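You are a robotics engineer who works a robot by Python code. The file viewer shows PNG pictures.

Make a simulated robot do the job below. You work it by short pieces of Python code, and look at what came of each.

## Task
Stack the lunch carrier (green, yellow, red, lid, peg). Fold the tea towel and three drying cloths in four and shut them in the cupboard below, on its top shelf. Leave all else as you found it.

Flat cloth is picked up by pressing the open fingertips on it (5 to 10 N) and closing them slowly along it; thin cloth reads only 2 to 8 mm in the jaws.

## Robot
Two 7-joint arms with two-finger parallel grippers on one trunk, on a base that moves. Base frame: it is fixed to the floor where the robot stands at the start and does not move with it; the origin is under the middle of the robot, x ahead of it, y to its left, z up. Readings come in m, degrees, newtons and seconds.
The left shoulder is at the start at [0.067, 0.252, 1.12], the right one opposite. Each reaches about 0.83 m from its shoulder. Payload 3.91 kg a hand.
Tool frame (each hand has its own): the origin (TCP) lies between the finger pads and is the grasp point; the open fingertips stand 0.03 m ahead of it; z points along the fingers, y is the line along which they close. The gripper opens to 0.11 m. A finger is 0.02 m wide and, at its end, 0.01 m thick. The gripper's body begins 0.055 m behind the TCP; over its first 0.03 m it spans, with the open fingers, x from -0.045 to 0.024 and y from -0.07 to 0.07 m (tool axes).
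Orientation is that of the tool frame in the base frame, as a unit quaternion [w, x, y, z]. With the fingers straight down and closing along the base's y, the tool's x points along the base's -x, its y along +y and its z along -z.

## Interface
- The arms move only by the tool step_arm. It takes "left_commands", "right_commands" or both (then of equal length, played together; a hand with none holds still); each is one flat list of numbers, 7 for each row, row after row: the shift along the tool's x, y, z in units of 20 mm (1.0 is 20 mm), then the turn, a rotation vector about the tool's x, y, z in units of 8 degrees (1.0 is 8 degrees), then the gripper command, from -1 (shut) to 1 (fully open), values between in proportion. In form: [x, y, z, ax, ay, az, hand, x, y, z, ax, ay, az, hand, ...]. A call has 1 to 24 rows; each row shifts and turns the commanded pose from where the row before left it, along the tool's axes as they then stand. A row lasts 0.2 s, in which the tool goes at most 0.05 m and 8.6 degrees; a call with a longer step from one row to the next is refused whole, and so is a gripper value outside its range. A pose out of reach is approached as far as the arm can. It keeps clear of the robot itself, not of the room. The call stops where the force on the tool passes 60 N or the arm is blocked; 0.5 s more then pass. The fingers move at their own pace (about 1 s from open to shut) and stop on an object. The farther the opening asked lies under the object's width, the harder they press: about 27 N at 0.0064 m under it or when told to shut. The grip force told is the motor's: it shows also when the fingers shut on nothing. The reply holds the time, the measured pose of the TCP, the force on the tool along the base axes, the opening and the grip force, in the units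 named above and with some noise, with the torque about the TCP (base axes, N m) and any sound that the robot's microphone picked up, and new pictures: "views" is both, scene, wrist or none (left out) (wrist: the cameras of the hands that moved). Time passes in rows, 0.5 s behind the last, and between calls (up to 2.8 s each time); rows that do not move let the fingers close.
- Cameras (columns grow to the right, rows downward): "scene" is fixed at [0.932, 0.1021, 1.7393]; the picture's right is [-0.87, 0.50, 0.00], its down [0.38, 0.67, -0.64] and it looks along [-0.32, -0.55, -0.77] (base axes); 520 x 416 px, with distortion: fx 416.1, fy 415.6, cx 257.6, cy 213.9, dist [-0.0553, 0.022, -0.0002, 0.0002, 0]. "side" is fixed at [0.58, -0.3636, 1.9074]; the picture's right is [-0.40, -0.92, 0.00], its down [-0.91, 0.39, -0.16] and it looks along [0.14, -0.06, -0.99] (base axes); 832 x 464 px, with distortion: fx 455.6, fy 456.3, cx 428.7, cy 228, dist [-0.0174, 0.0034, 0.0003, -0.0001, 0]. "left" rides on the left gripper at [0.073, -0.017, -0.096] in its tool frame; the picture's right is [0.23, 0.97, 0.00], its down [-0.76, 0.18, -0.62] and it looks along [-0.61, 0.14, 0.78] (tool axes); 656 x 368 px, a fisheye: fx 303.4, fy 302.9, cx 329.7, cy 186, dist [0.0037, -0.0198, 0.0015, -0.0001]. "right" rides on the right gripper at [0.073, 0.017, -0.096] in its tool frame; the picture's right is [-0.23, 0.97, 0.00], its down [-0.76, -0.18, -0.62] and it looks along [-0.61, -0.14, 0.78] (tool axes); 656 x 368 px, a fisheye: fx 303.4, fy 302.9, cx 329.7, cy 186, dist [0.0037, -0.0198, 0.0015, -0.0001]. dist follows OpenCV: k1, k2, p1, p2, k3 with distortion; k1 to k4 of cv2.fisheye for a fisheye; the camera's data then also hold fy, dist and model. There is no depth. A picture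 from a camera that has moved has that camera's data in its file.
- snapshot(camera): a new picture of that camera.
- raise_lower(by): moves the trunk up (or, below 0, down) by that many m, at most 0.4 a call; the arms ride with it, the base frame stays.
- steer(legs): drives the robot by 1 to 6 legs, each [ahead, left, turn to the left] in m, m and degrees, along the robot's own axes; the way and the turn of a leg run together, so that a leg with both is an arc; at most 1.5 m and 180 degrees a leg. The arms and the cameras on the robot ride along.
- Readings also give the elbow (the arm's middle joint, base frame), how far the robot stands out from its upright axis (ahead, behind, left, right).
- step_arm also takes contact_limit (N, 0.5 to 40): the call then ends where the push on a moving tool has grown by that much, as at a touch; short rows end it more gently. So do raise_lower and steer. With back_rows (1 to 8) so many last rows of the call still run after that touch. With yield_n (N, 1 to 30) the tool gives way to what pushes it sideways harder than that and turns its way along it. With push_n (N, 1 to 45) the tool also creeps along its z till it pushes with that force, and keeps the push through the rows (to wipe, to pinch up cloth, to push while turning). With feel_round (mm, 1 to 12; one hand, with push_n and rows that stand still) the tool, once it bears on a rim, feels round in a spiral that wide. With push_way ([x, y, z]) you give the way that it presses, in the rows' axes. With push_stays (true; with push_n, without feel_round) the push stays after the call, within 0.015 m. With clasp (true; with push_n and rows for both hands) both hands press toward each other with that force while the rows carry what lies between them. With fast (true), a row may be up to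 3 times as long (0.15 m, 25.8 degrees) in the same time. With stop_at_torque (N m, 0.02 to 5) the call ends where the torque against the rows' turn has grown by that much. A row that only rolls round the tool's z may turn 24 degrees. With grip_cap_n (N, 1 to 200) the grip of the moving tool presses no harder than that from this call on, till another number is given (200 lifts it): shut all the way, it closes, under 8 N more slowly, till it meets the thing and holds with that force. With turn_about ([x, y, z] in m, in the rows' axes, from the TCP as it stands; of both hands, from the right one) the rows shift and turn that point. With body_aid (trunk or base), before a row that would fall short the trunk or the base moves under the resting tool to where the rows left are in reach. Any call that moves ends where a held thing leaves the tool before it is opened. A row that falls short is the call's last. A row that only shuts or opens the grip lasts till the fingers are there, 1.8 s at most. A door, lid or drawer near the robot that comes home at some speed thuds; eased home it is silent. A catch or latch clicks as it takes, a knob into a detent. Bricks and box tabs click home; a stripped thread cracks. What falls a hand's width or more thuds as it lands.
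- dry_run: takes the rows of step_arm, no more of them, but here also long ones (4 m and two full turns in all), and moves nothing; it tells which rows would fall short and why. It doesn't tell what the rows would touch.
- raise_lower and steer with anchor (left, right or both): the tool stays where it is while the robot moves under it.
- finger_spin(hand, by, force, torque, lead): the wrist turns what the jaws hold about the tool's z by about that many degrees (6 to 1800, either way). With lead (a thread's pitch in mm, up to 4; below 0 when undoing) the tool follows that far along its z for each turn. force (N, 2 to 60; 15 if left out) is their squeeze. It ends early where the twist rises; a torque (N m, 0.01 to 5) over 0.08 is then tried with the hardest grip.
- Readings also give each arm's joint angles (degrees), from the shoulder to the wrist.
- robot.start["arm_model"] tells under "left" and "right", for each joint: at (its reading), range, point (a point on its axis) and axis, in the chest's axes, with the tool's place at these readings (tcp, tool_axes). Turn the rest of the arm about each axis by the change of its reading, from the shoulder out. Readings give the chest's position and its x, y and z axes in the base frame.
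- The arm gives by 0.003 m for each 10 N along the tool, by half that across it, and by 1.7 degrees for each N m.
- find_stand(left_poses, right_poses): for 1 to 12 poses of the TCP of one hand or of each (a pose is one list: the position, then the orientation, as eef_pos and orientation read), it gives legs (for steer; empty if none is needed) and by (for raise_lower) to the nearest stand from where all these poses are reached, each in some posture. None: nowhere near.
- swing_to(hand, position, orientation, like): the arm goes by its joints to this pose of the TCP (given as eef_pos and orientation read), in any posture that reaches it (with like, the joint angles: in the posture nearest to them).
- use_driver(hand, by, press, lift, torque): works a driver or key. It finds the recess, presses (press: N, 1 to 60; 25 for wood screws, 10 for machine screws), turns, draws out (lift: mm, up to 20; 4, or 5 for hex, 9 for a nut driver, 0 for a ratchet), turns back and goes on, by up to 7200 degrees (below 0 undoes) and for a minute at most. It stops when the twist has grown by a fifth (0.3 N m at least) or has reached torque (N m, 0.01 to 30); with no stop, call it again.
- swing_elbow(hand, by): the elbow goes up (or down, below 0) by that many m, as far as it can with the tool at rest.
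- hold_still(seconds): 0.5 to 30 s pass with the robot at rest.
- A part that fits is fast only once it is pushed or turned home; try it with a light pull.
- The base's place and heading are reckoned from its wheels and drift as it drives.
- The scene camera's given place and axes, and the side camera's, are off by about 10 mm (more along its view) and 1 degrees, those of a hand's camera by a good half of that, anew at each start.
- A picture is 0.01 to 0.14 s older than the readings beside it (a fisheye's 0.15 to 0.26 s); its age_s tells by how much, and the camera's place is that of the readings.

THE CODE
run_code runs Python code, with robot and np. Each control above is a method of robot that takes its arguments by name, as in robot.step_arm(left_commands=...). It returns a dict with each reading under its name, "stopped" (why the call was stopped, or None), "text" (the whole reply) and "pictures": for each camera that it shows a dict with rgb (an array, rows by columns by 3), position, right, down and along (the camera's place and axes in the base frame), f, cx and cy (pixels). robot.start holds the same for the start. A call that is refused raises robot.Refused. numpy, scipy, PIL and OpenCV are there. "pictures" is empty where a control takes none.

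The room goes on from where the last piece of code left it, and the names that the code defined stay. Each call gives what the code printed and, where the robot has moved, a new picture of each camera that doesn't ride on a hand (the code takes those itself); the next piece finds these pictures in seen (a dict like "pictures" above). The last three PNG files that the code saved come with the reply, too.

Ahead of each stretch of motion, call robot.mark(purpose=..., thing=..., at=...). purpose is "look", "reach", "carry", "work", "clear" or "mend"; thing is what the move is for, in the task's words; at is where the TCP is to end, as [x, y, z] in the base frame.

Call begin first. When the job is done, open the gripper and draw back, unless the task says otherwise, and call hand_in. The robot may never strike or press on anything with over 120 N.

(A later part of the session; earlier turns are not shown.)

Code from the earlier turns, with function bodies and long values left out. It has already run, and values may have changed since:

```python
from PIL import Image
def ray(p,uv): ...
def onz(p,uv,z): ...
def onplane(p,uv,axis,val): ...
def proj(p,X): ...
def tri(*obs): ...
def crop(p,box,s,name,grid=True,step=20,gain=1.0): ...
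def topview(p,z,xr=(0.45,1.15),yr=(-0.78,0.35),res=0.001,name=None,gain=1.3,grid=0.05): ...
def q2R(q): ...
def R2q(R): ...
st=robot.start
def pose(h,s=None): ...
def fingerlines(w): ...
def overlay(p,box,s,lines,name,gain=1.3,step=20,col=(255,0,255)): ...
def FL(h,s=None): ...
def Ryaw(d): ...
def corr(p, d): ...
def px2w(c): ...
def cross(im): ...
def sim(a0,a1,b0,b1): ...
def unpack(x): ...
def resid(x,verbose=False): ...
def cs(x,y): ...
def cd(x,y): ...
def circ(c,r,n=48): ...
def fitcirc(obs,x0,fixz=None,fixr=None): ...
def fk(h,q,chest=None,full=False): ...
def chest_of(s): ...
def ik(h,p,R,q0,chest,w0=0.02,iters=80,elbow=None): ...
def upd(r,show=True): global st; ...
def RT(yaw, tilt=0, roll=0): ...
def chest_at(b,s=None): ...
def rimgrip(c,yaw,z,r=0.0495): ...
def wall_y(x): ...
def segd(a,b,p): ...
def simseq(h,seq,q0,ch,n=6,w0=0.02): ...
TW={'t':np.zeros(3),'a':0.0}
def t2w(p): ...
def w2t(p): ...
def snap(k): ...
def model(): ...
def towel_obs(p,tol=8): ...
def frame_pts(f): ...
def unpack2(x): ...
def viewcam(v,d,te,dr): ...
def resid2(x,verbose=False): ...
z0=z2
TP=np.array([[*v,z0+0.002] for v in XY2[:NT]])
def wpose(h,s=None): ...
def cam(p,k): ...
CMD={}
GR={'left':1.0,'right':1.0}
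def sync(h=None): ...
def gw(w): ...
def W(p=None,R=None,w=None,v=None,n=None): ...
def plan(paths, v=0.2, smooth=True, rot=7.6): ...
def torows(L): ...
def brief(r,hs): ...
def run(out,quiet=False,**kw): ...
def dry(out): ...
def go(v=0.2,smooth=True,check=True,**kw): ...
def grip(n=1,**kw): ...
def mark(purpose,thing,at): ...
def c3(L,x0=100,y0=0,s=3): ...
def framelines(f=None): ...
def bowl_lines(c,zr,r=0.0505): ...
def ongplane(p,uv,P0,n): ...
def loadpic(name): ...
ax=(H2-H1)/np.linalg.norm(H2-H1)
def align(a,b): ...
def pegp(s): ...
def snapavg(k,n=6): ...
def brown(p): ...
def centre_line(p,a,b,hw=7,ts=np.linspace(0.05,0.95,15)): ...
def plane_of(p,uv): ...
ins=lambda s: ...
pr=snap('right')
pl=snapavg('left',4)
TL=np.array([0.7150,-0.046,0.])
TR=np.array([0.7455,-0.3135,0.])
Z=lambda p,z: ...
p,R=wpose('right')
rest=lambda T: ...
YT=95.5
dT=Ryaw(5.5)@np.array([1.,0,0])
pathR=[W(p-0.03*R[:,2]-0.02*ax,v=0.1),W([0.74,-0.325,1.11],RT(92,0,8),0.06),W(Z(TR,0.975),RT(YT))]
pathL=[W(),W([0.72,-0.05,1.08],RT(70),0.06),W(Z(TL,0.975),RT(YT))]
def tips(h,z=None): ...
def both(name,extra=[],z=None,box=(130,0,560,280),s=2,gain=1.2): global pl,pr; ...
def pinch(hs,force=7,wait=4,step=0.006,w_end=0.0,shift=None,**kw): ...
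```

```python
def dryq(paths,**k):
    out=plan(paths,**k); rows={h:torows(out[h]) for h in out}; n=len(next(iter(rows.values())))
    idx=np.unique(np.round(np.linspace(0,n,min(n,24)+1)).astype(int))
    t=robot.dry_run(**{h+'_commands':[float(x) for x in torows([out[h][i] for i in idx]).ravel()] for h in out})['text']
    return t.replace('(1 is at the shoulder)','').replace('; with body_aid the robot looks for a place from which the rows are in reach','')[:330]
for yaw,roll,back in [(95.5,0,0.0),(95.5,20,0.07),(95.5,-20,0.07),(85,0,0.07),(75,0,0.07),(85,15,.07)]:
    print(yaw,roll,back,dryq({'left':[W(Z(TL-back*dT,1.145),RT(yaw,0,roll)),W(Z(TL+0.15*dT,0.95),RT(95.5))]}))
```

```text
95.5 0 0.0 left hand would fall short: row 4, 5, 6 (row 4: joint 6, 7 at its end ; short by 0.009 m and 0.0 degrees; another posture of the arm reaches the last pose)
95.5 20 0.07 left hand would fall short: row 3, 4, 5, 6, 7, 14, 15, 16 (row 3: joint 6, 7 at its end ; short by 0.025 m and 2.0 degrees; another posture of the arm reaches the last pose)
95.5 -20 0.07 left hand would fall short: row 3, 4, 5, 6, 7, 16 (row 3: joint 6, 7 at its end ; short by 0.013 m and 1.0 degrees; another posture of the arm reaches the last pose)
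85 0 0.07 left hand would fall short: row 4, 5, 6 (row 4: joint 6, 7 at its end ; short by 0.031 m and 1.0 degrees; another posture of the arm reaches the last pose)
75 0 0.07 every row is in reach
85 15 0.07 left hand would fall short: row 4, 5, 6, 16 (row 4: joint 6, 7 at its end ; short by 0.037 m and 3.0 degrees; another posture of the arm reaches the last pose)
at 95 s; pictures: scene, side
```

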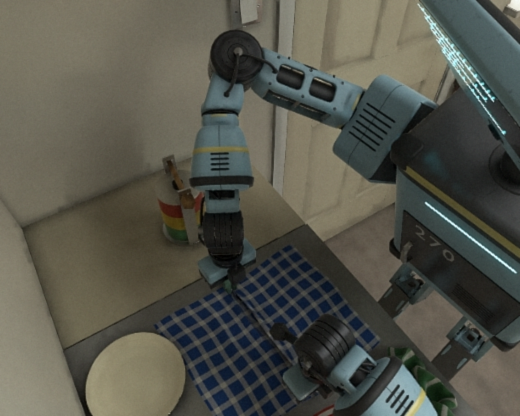

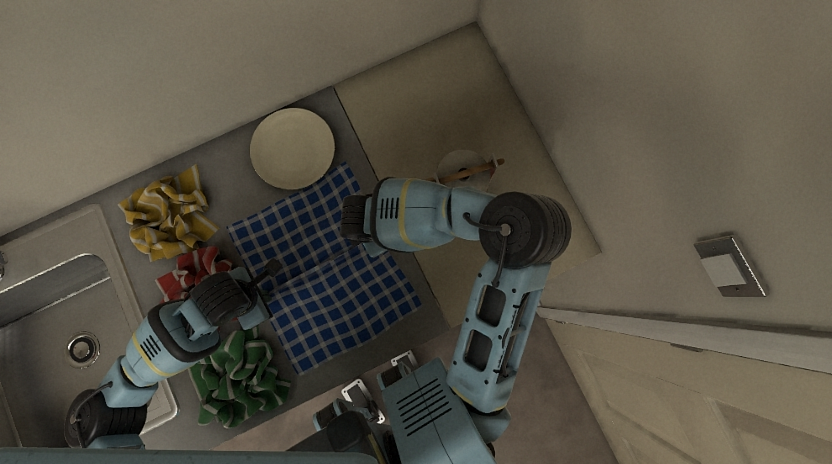

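```python
pL=[W(Z(TL,0.965),v=0.1),W(Z(TL-0.07*dT,1.137),RT(76),v=0.13)]; pR=[W(Z(TR,0.965),v=0.1),W(Z(TR-0.07*dT,1.137),v=0.13)]
mark('work','tea towel',Z(TR-0.07*dT,1.137))
r=go(left=pL,right=pR)
both('a.png',box=(0,0,656,368),s=1,gain=1.3)
S=snap('scene'); crop(S,(170,180,400,416),5,'b.png',gain=1.5);
```

```text
left pos [ 0.6463 -0.0527  1.1333] z [ 0.    0.01 -1.  ] y [-0.97  0.24  0.  ] w 0.0027 gf 26.9 F [0.3, -0.7, -0.9] T [0.06, 0.02, 0.04] q [ 116    9  -75  107  101 -103  170] elbow [0.6372, 0.248, 1.247]
right pos [ 0.6778 -0.3201  1.1335] z [-0.01 -0.01 -1.  ] y [-1.   -0.1   0.01] w 0.0034 gf 26.5 F [0.0, -0.1, -0.3] T [0.04, 0.01, -0.02] q [ -5 124  38 128 120 -78 -36] elbow [0.5031, -0.564, 1.375]
  > left joints allow a turn about the tool's z of: [340.0, 0.0]
  > right joints allow a turn about the tool's z of: [220.0, -140.0]
  > stops so far: 1
at 98 s; pictures: scene, side, a.png, b.png
```

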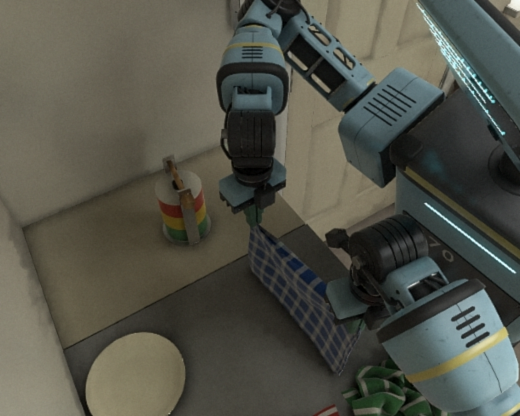

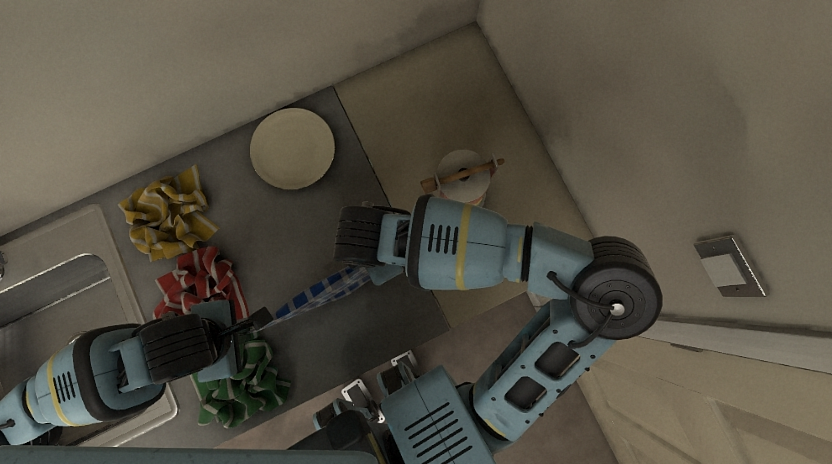

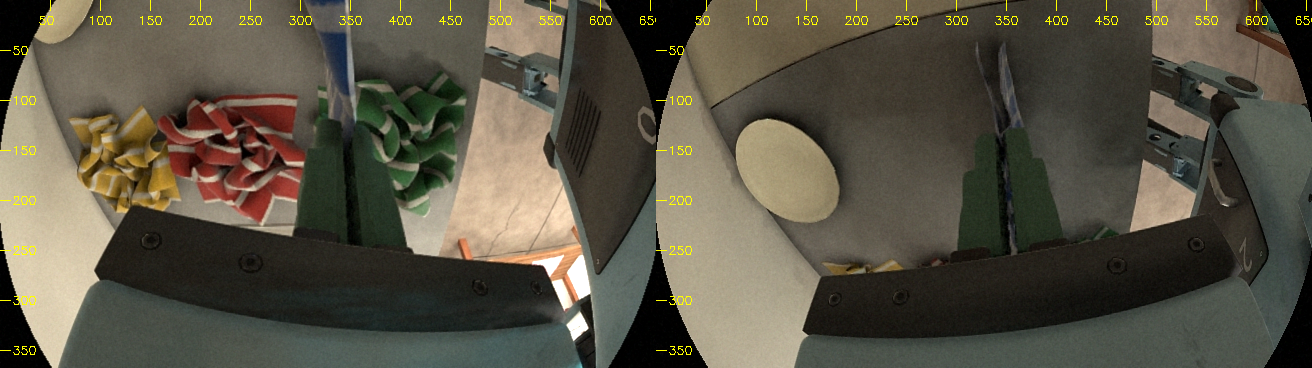

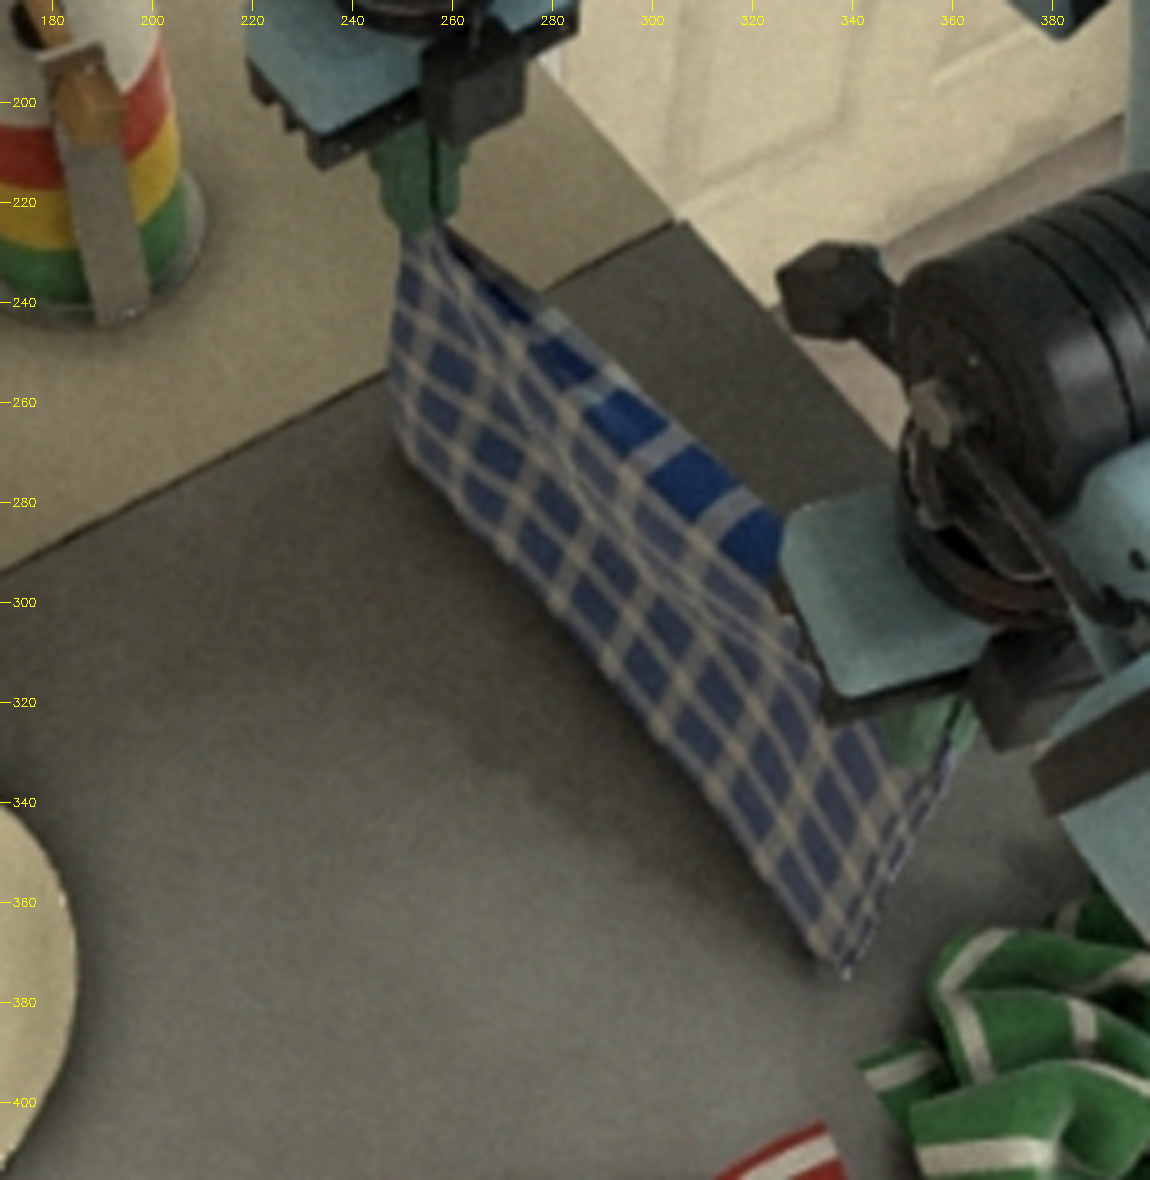

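```python
def lay(T,yaws): 
    return [W(Z(T-0.05*dT,1.116),RT(yaws[0]),v=0.1),W(Z(T+0.04*dT,1.03),RT(yaws[1]),v=0.12),W(Z(T+0.122*dT,0.951),RT(yaws[2]),v=0.1)]
pL=lay(TL,(80,90,95.5));pR=lay(TR,(95.5,)*3)
mark('work','tea towel',Z(TR+0.122*dT,0.951))
r=go(left=pL,right=pR)
both('a.png',box=(100,0,600,300),s=2,gain=1.3)
```

```text
left pos [ 0.8371 -0.0349  0.947 ] z [-0.01 -0.   -1.  ] y [-1.   -0.09  0.01] w 0.0027 gf 27.7 F [0.2, -1.3, 0.3] T [0.07, 0.03, -0.01] q [104   1 -94  64  87 -84 151] elbow [0.6429, 0.205, 1.168]
right pos [ 0.8674 -0.3023  0.9464] z [-0.01  0.   -1.  ] y [-1.   -0.1   0.01] w 0.0035 gf 26.8 F [-0.1, 0.4, 0.7] T [0.04, -0.02, -0.02] q [-49 143  44  87 112 -60 -52] elbow [0.6539, -0.4652, 1.283]
  > left joints allow a turn about the tool's z of: [320.0, -20.0]
  > right joints allow a turn about the tool's z of: [220.0, -120.0]
  > stops so far: 1
at 102 s; pictures: scene, side, a.png
```

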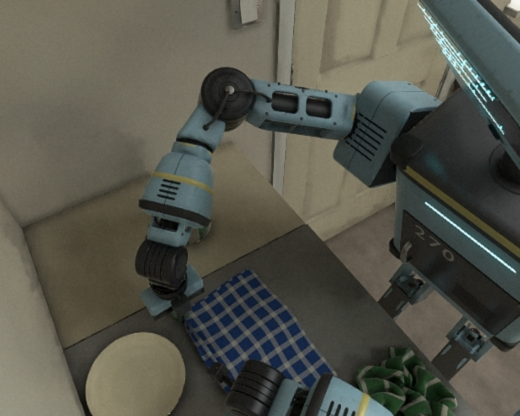

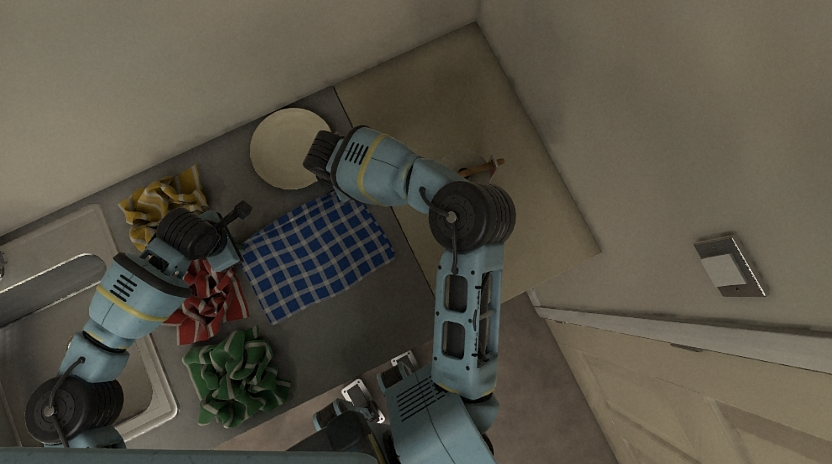

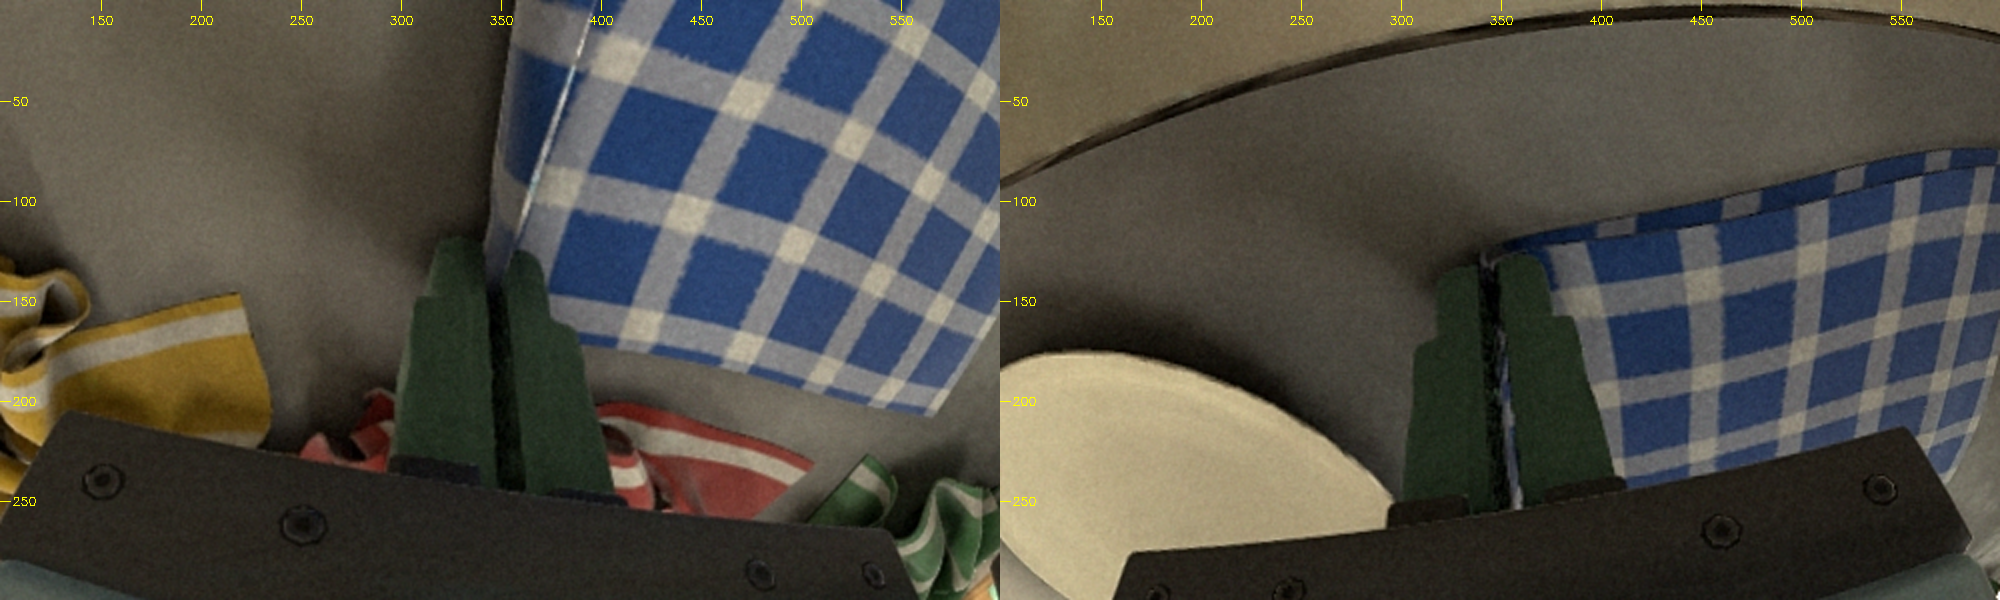

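```python
sync()
def rel(h):
    p,R=wpose(h); return [W(p+0.003*dT,w=0.016,n=2),W(p+0.03*dT+[0,0,.006],w=0.045,n=3),W(p+0.034*dT+[0,0,.07],w=0.06,v=0.15)]
mark('clear','tea towel',wpose('right')[0]+[.03,0,.07])
r=go(left=rel('left'),right=rel('right'))
both('a.png',box=(100,0,600,300),s=2,gain=1.3)
Dn=snap('side'); topview(Dn,z0+.004,(0.5,1.0),(-0.42,0.08),0.0006,'b.png',gain=1.6);
```

```text
left pos [ 0.8704 -0.0314  1.0169] z [-0.  0. -1.] y [-1.   -0.09 -0.  ] w 0.0603 gf 0.0 F [0.6, -0.4, -0.3] T [0.04, 0.09, 0.0] q [109  -2 -89  53  90 -91 144] elbow [0.6451, 0.182, 1.2021]
right pos [ 0.9012 -0.299   1.0167] z [-0.01  0.   -1.  ] y [-1.   -0.1   0.01] w 0.0595 gf 0.1 F [0.1, -0.2, -0.1] T [0.03, 0.02, 0.0] q [-48 144  51  78 115 -72 -58] elbow [0.6549, -0.4561, 1.2959]
  > left joints allow a turn about the tool's z of: [310.0, -30.0]
  > right joints allow a turn about the tool's z of: [230.0, -120.0]
  > stops so far: 1
at 104 s; pictures: scene, side, a.png, b.png
```

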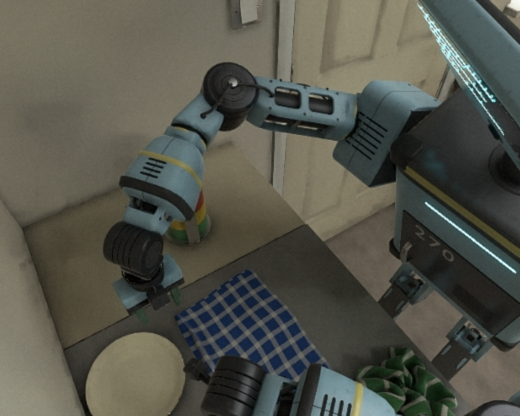

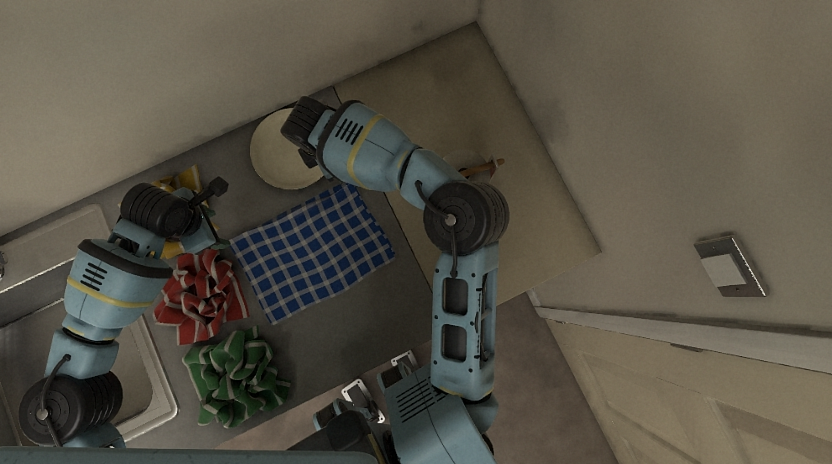

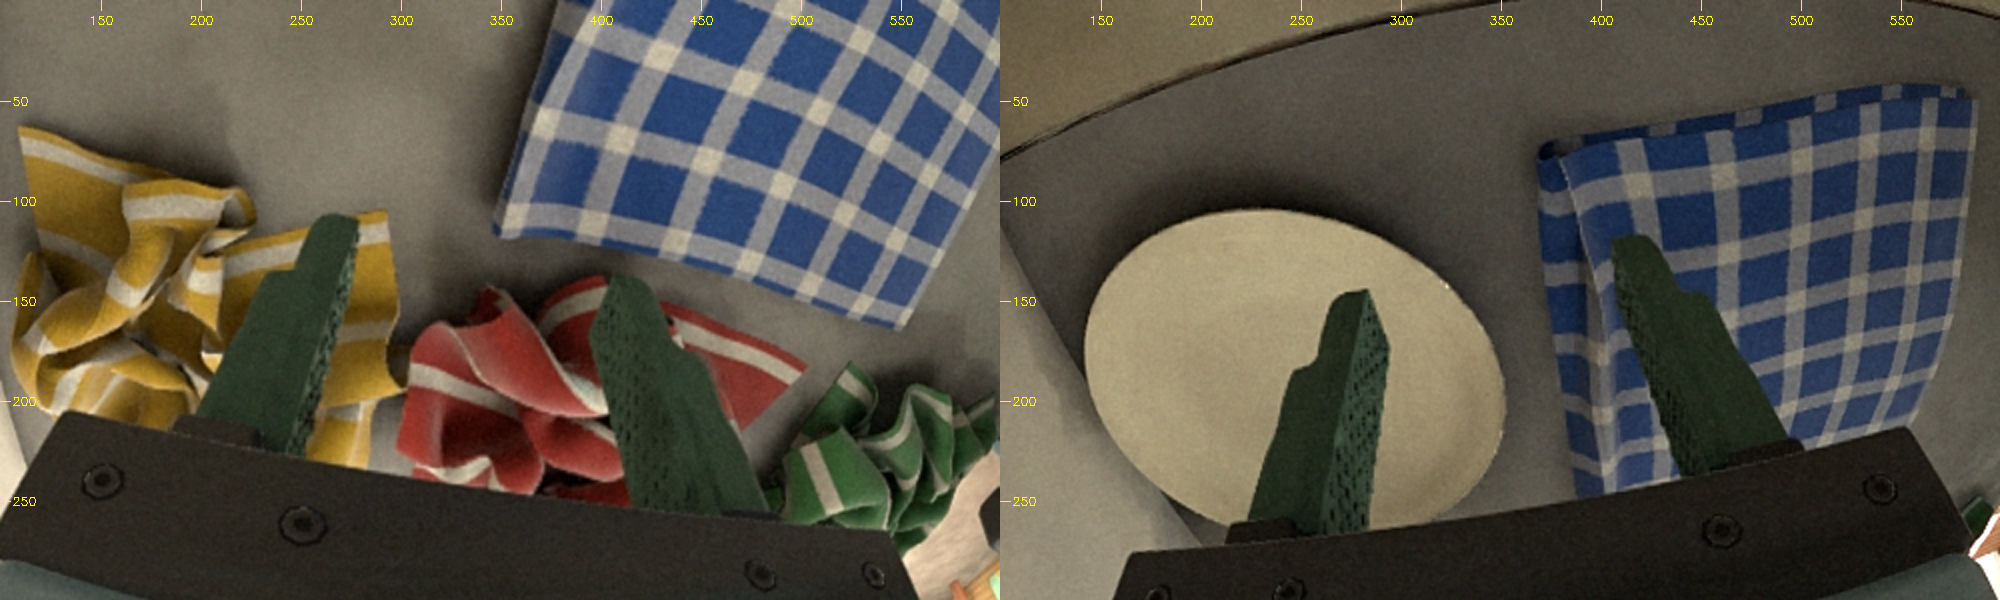

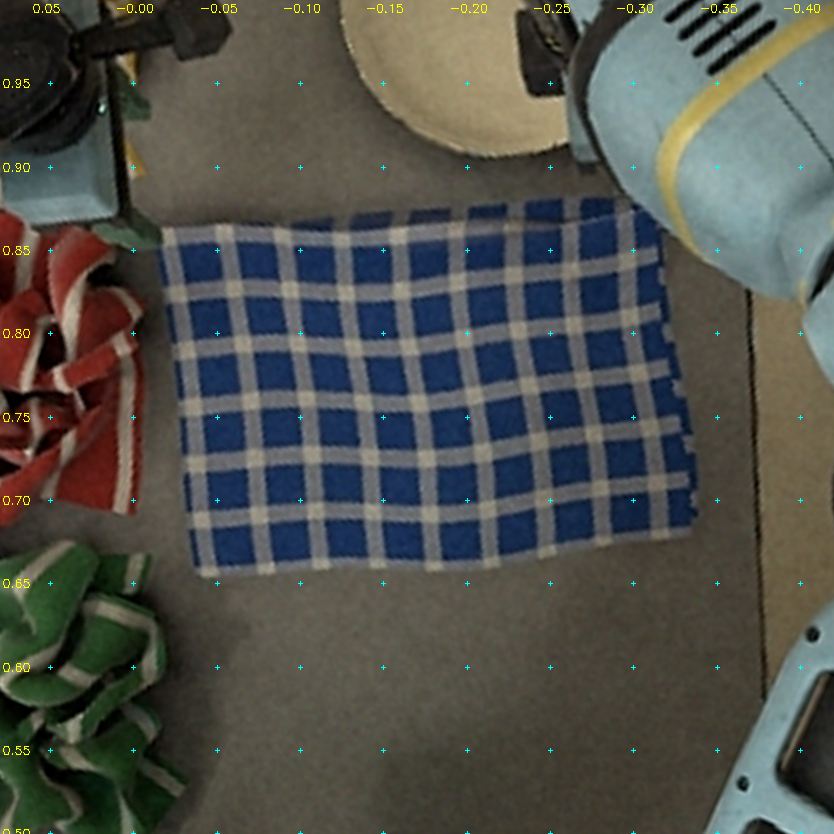

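```python
C2=np.array([0.767,-0.1755,0.])
pL=[W([0.78,0.06,1.09],RT(55)),W([0.68,0.15,1.10],RT(5))]; pR=[W([0.82,-0.245,1.04],RT(50),0.07),W(Z(C2,0.975),RT(6))]
print(dryq({'left':pL+[W(),W()],'right':pR+[W(Z(C2,.945)),W(Z(C2,1.1))]}))
mark('reach','tea towel',Z(C2,0.945))
r=go(left=pL,right=pR)
pr=snap('right'); overlay(pr,(0,0,656,300),2,tips('right',z0+.005),'a.png',step=50);
```

```text
every row is in reach
left pos [0.6789 0.1494 1.1   ] z [ 0.01  0.   -1.  ] y [-0.08  1.    0.  ] w 0.0603 gf 0.1 F [0.2, -0.5, -0.2] T [0.06, 0.02, 0.01] q [ 115   44  -81  119  100 -100   75] elbow [0.5461, 0.4249, 1.2321]
right pos [ 0.7668 -0.1752  0.9748] z [-0.   -0.01 -1.  ] y [-0.1   0.99 -0.01] w 0.0701 gf 0.0 F [0.0, -0.1, 0.0] T [0.02, 0.01, 0.0] q [-52 147  60 108 100 -68  69] elbow [0.668, -0.4391, 1.2789]
  > left joints allow a turn about the tool's z of: [240.0, -100.0]
  > right joints allow a turn about the tool's z of: [100.0, -240.0]
  > stops so far: 1
at 108 s; pictures: scene, side, a.png
```

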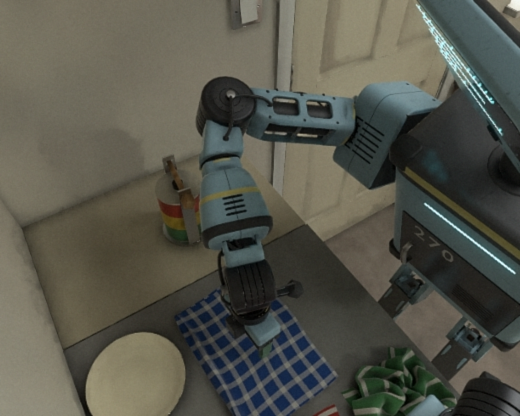

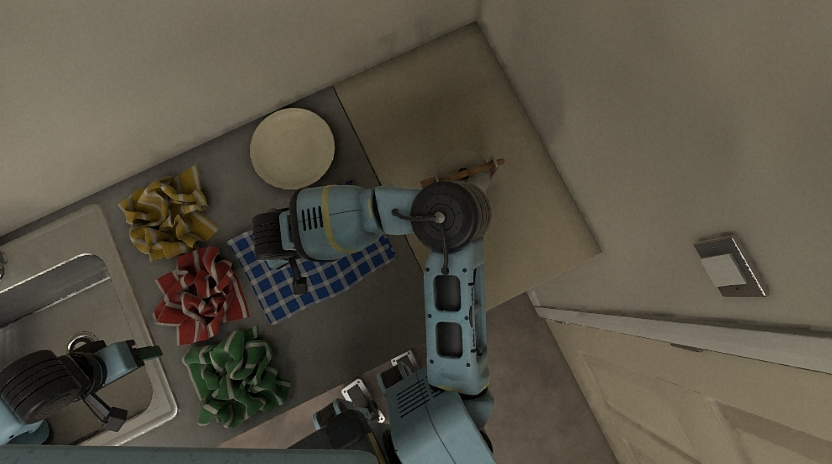

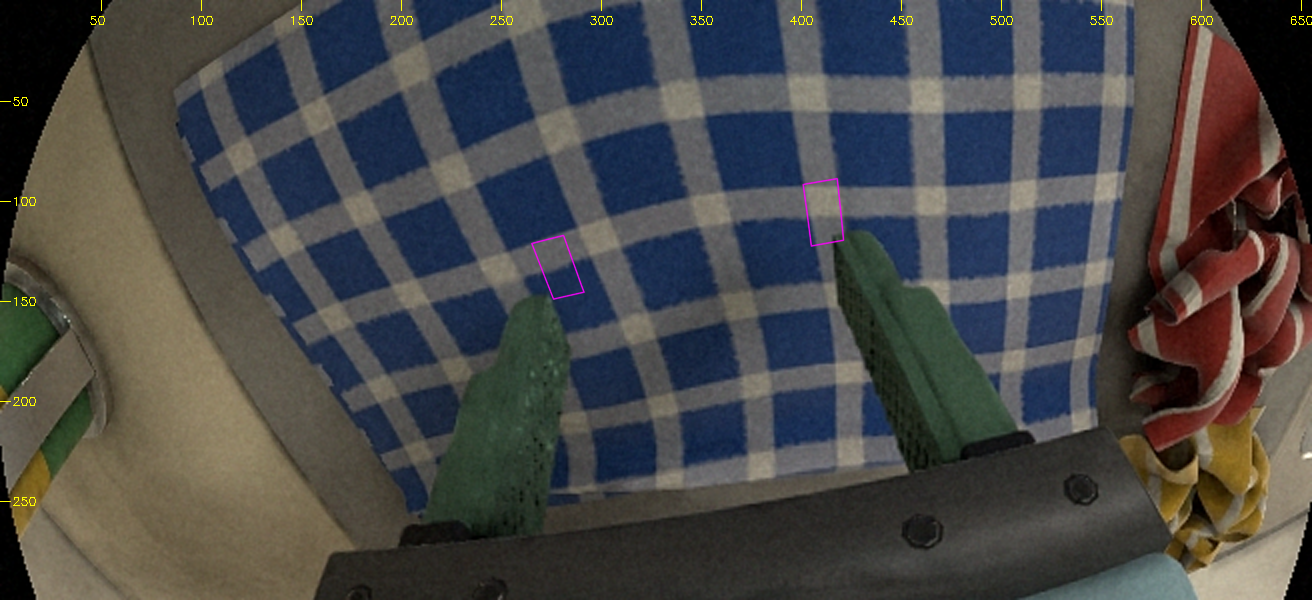

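```python
q=onz(pr,np.array([(560.5,100),(144,170)]),0.913); print(q,q.mean(0))
C2=np.array([0.767,np.clip(q.mean(0)[1],-0.18,-0.171),0.])
mark('work','tea towel',Z(C2,0.945))
r=go(right=[W(Z(C2,0.9465),v=0.08)])
r=pinch(['right'],force=8,wait=3)
pr=snap('right'); crop(pr,(0,0,656,300),2,'a.png',step=50,gain=1.2)
Dn=snap('side'); topview(Dn,z0+.004,(0.6,0.95),(-0.40,0.05),0.0006,'b.png',gain=1.6);
S=snap('scene'); crop(S,(160,250,360,416),5,'c.png',gain=1.5);
```

```text
[[ 0.7618 -0.0247  0.913 ]
 [ 0.7822 -0.3238  0.913 ]] [ 0.772  -0.1743  0.913 ]
right pos [ 0.7672 -0.1744  0.946 ] z [-0.   -0.01 -1.  ] y [-0.1   0.99 -0.01] w 0.0701 gf 0.0 F [0.1, -0.3, -0.3] T [0.04, 0.01, 0.01] q [-57 147  62 107  95 -67  70] elbow [0.673, -0.4379, 1.256]
  > right joints allow a turn about the tool's z of: [100.0, -240.0]
  > stops so far: 1
right pos [ 0.7669 -0.174   0.9436] z [ 0. -0. -1.] y [-0.1   0.99 -0.  ] w 0.0046 gf 5.2 F [0.3, -0.5, 8.5] T [0.04, 0.03, 0.0] q [-57 147  61 107  95 -66  71] elbow [0.6729, -0.4379, 1.2572]
  > left_mean force: [0.28, 0.23, 0.05]
  > right_mean force: [-0.1, -0.74, 7.8]
  > right joints allow a turn about the tool's z of: [100.0, -240.0]
  > stops so far: 1
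at 118 s; pictures: scene, side, a.png, b.png, c.png
```

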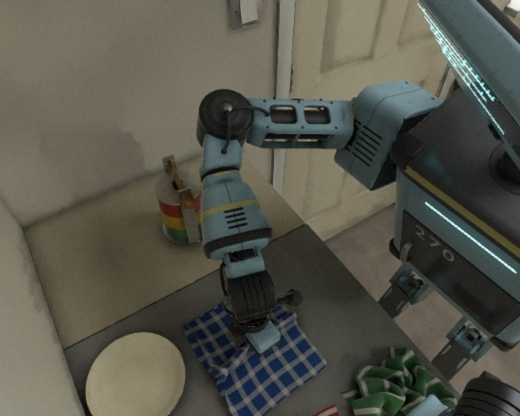

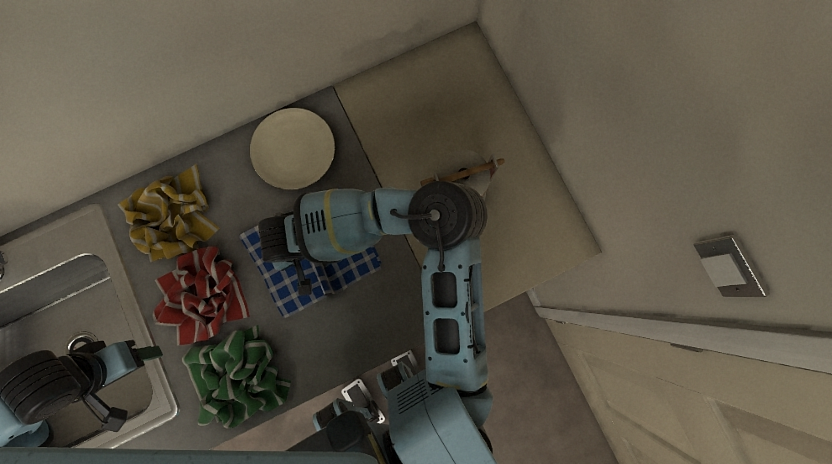

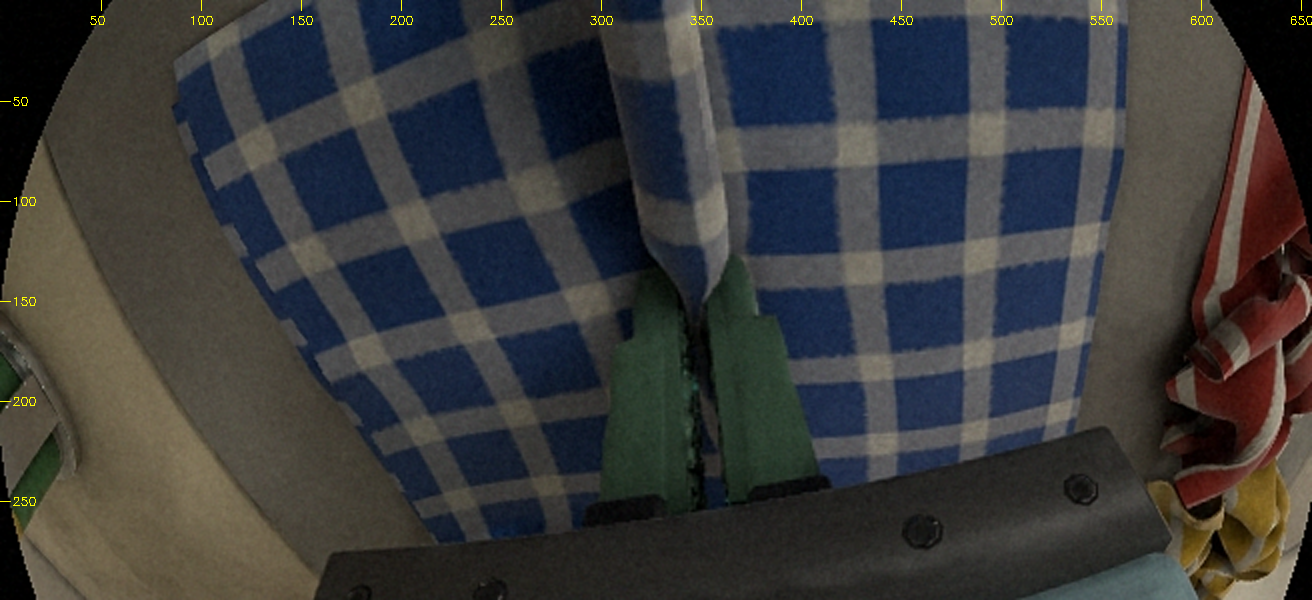

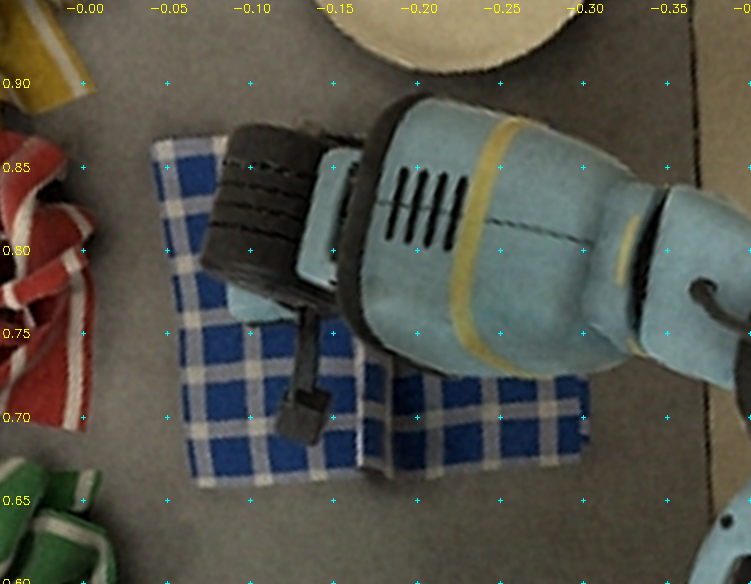

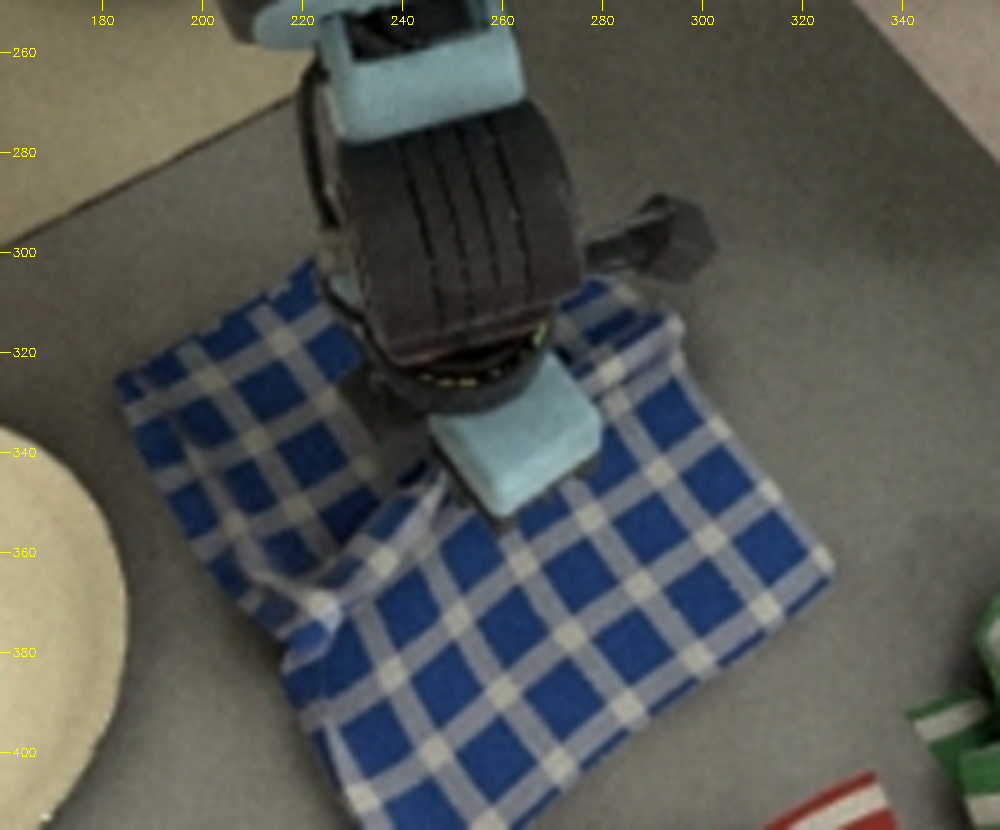

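```python
mark('work','tea towel',Z(C2,1.075))
r=go(right=[W(n=1),W(Z(C2,0.965),v=0.08),W(Z(C2-[0.02,0,0],1.08),v=0.12)]); sync()
pr=snap('right'); pl=snap('left'); S=snap('scene')
crop(pr,(0,0,656,300),2,'a.png',step=50,gain=1.2);crop(pl,(0,0,656,368),2,'b.png',step=50,gain=1.2); crop(S,(160,250,360,416),5,'c.png',gain=1.5);
```

```text
right pos [ 0.7476 -0.1738  1.0769] z [ 0.   -0.01 -1.  ] y [-0.1   0.99 -0.01] w 0.0043 gf 4.9 F [0.0, -0.4, -0.5] T [0.06, 0.01, 0.0] q [-44 144  69 111 109 -79  70] elbow [0.6459, -0.456, 1.3209]
  > right joints allow a turn about the tool's z of: [100.0, -240.0]
  > stops so far: 1
at 121 s; pictures: scene, side, a.png, b.png, c.png
```

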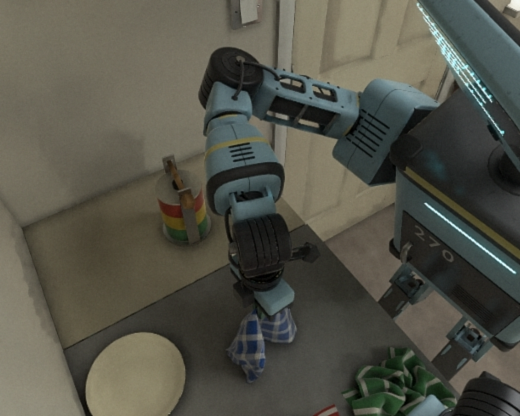

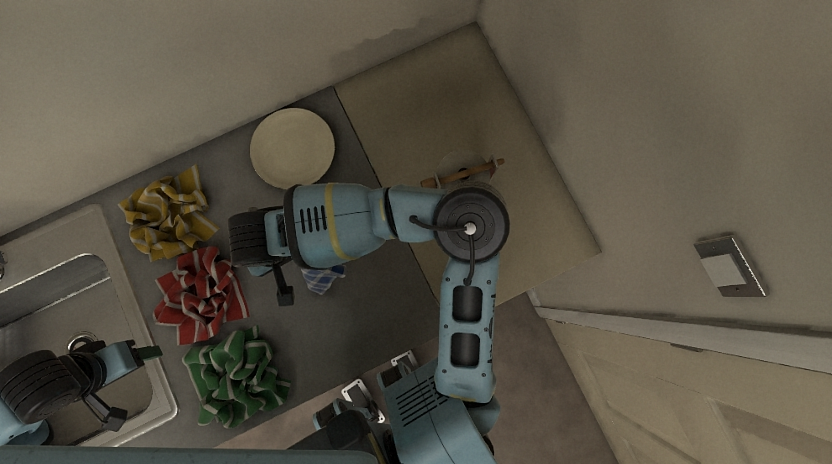

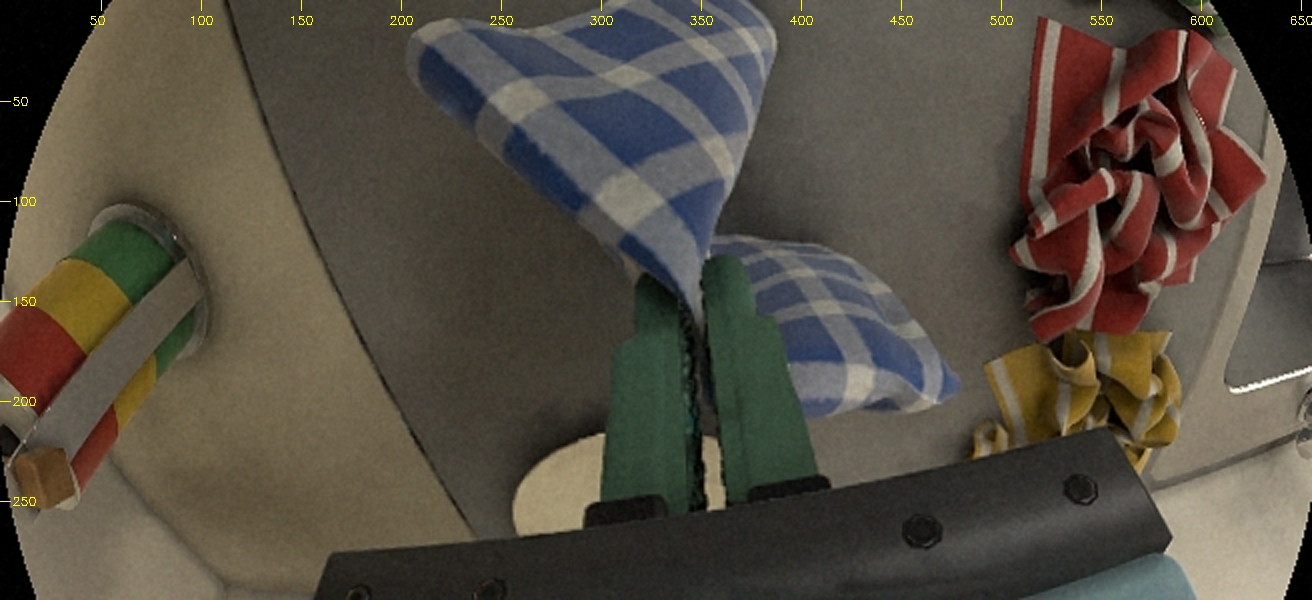

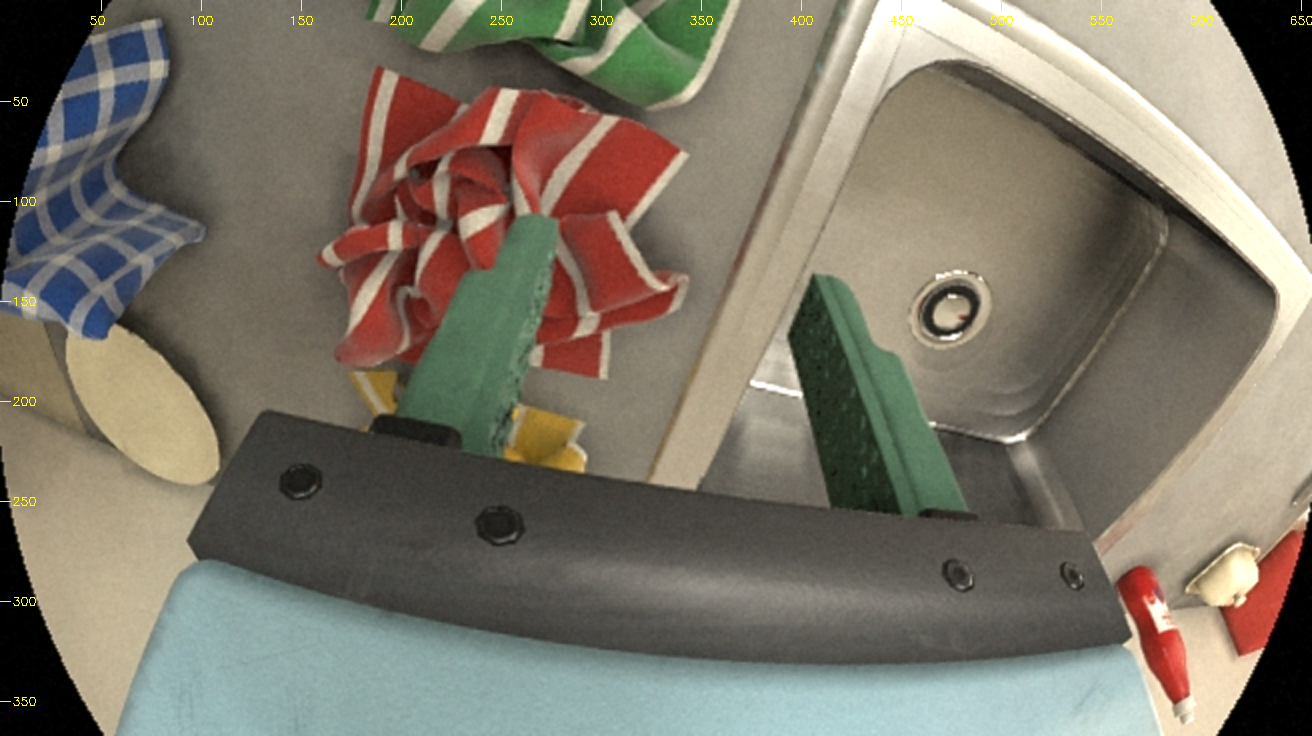

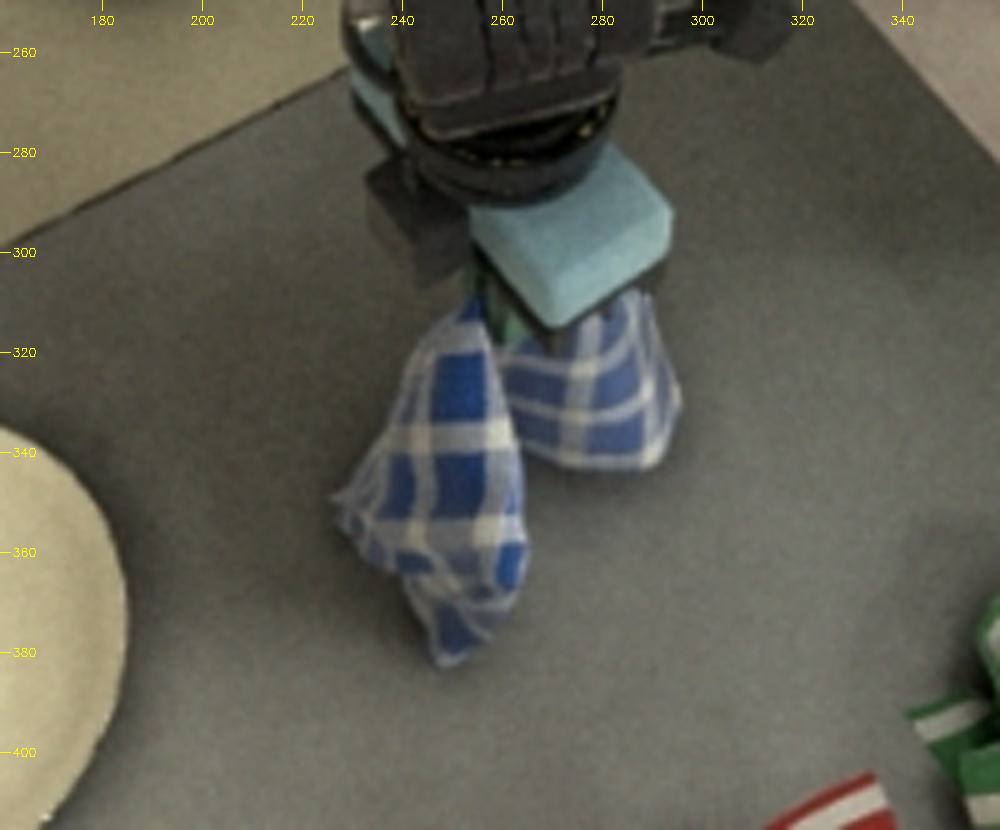

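```python
y=-0.19
path=[W([0.84,y,1.085],RT(92),v=0.12),W([0.80,y,1.05],v=0.1),W([0.71,y,0.985],v=0.1),W([0.65,y,0.953],v=0.1)]
print(dryq({'right':path}))
mark('work','tea towel',[0.65,y,0.953])
r=go(right=path)
pr=snap('right'); Dn=snap('side'); S=snap('scene')
crop(pr,(0,0,656,300),2,'a.png',step=50,gain=1.2);topview(Dn,z0+.004,(0.55,0.95),(-0.40,0.05),0.0006,'b.png',gain=1.6); crop(S,(160,250,360,416),5,'c.png',gain=1.5);
```

```text
every row is in reach
right pos [ 0.6492 -0.1908  0.9532] z [ 0.  0. -1.] y [-1.   -0.04 -0.  ] w 0.0043 gf 4.0 F [0.3, -0.3, 0.6] T [0.04, 0.0, 0.0] q [-57 139  64 133  86 -70   4] elbow [0.6541, -0.479, 1.25]
  > right joints allow a turn about the tool's z of: [160.0, -170.0]
  > stops so far: 1
at 128 s; pictures: scene, side, a.png, b.png, c.png
```

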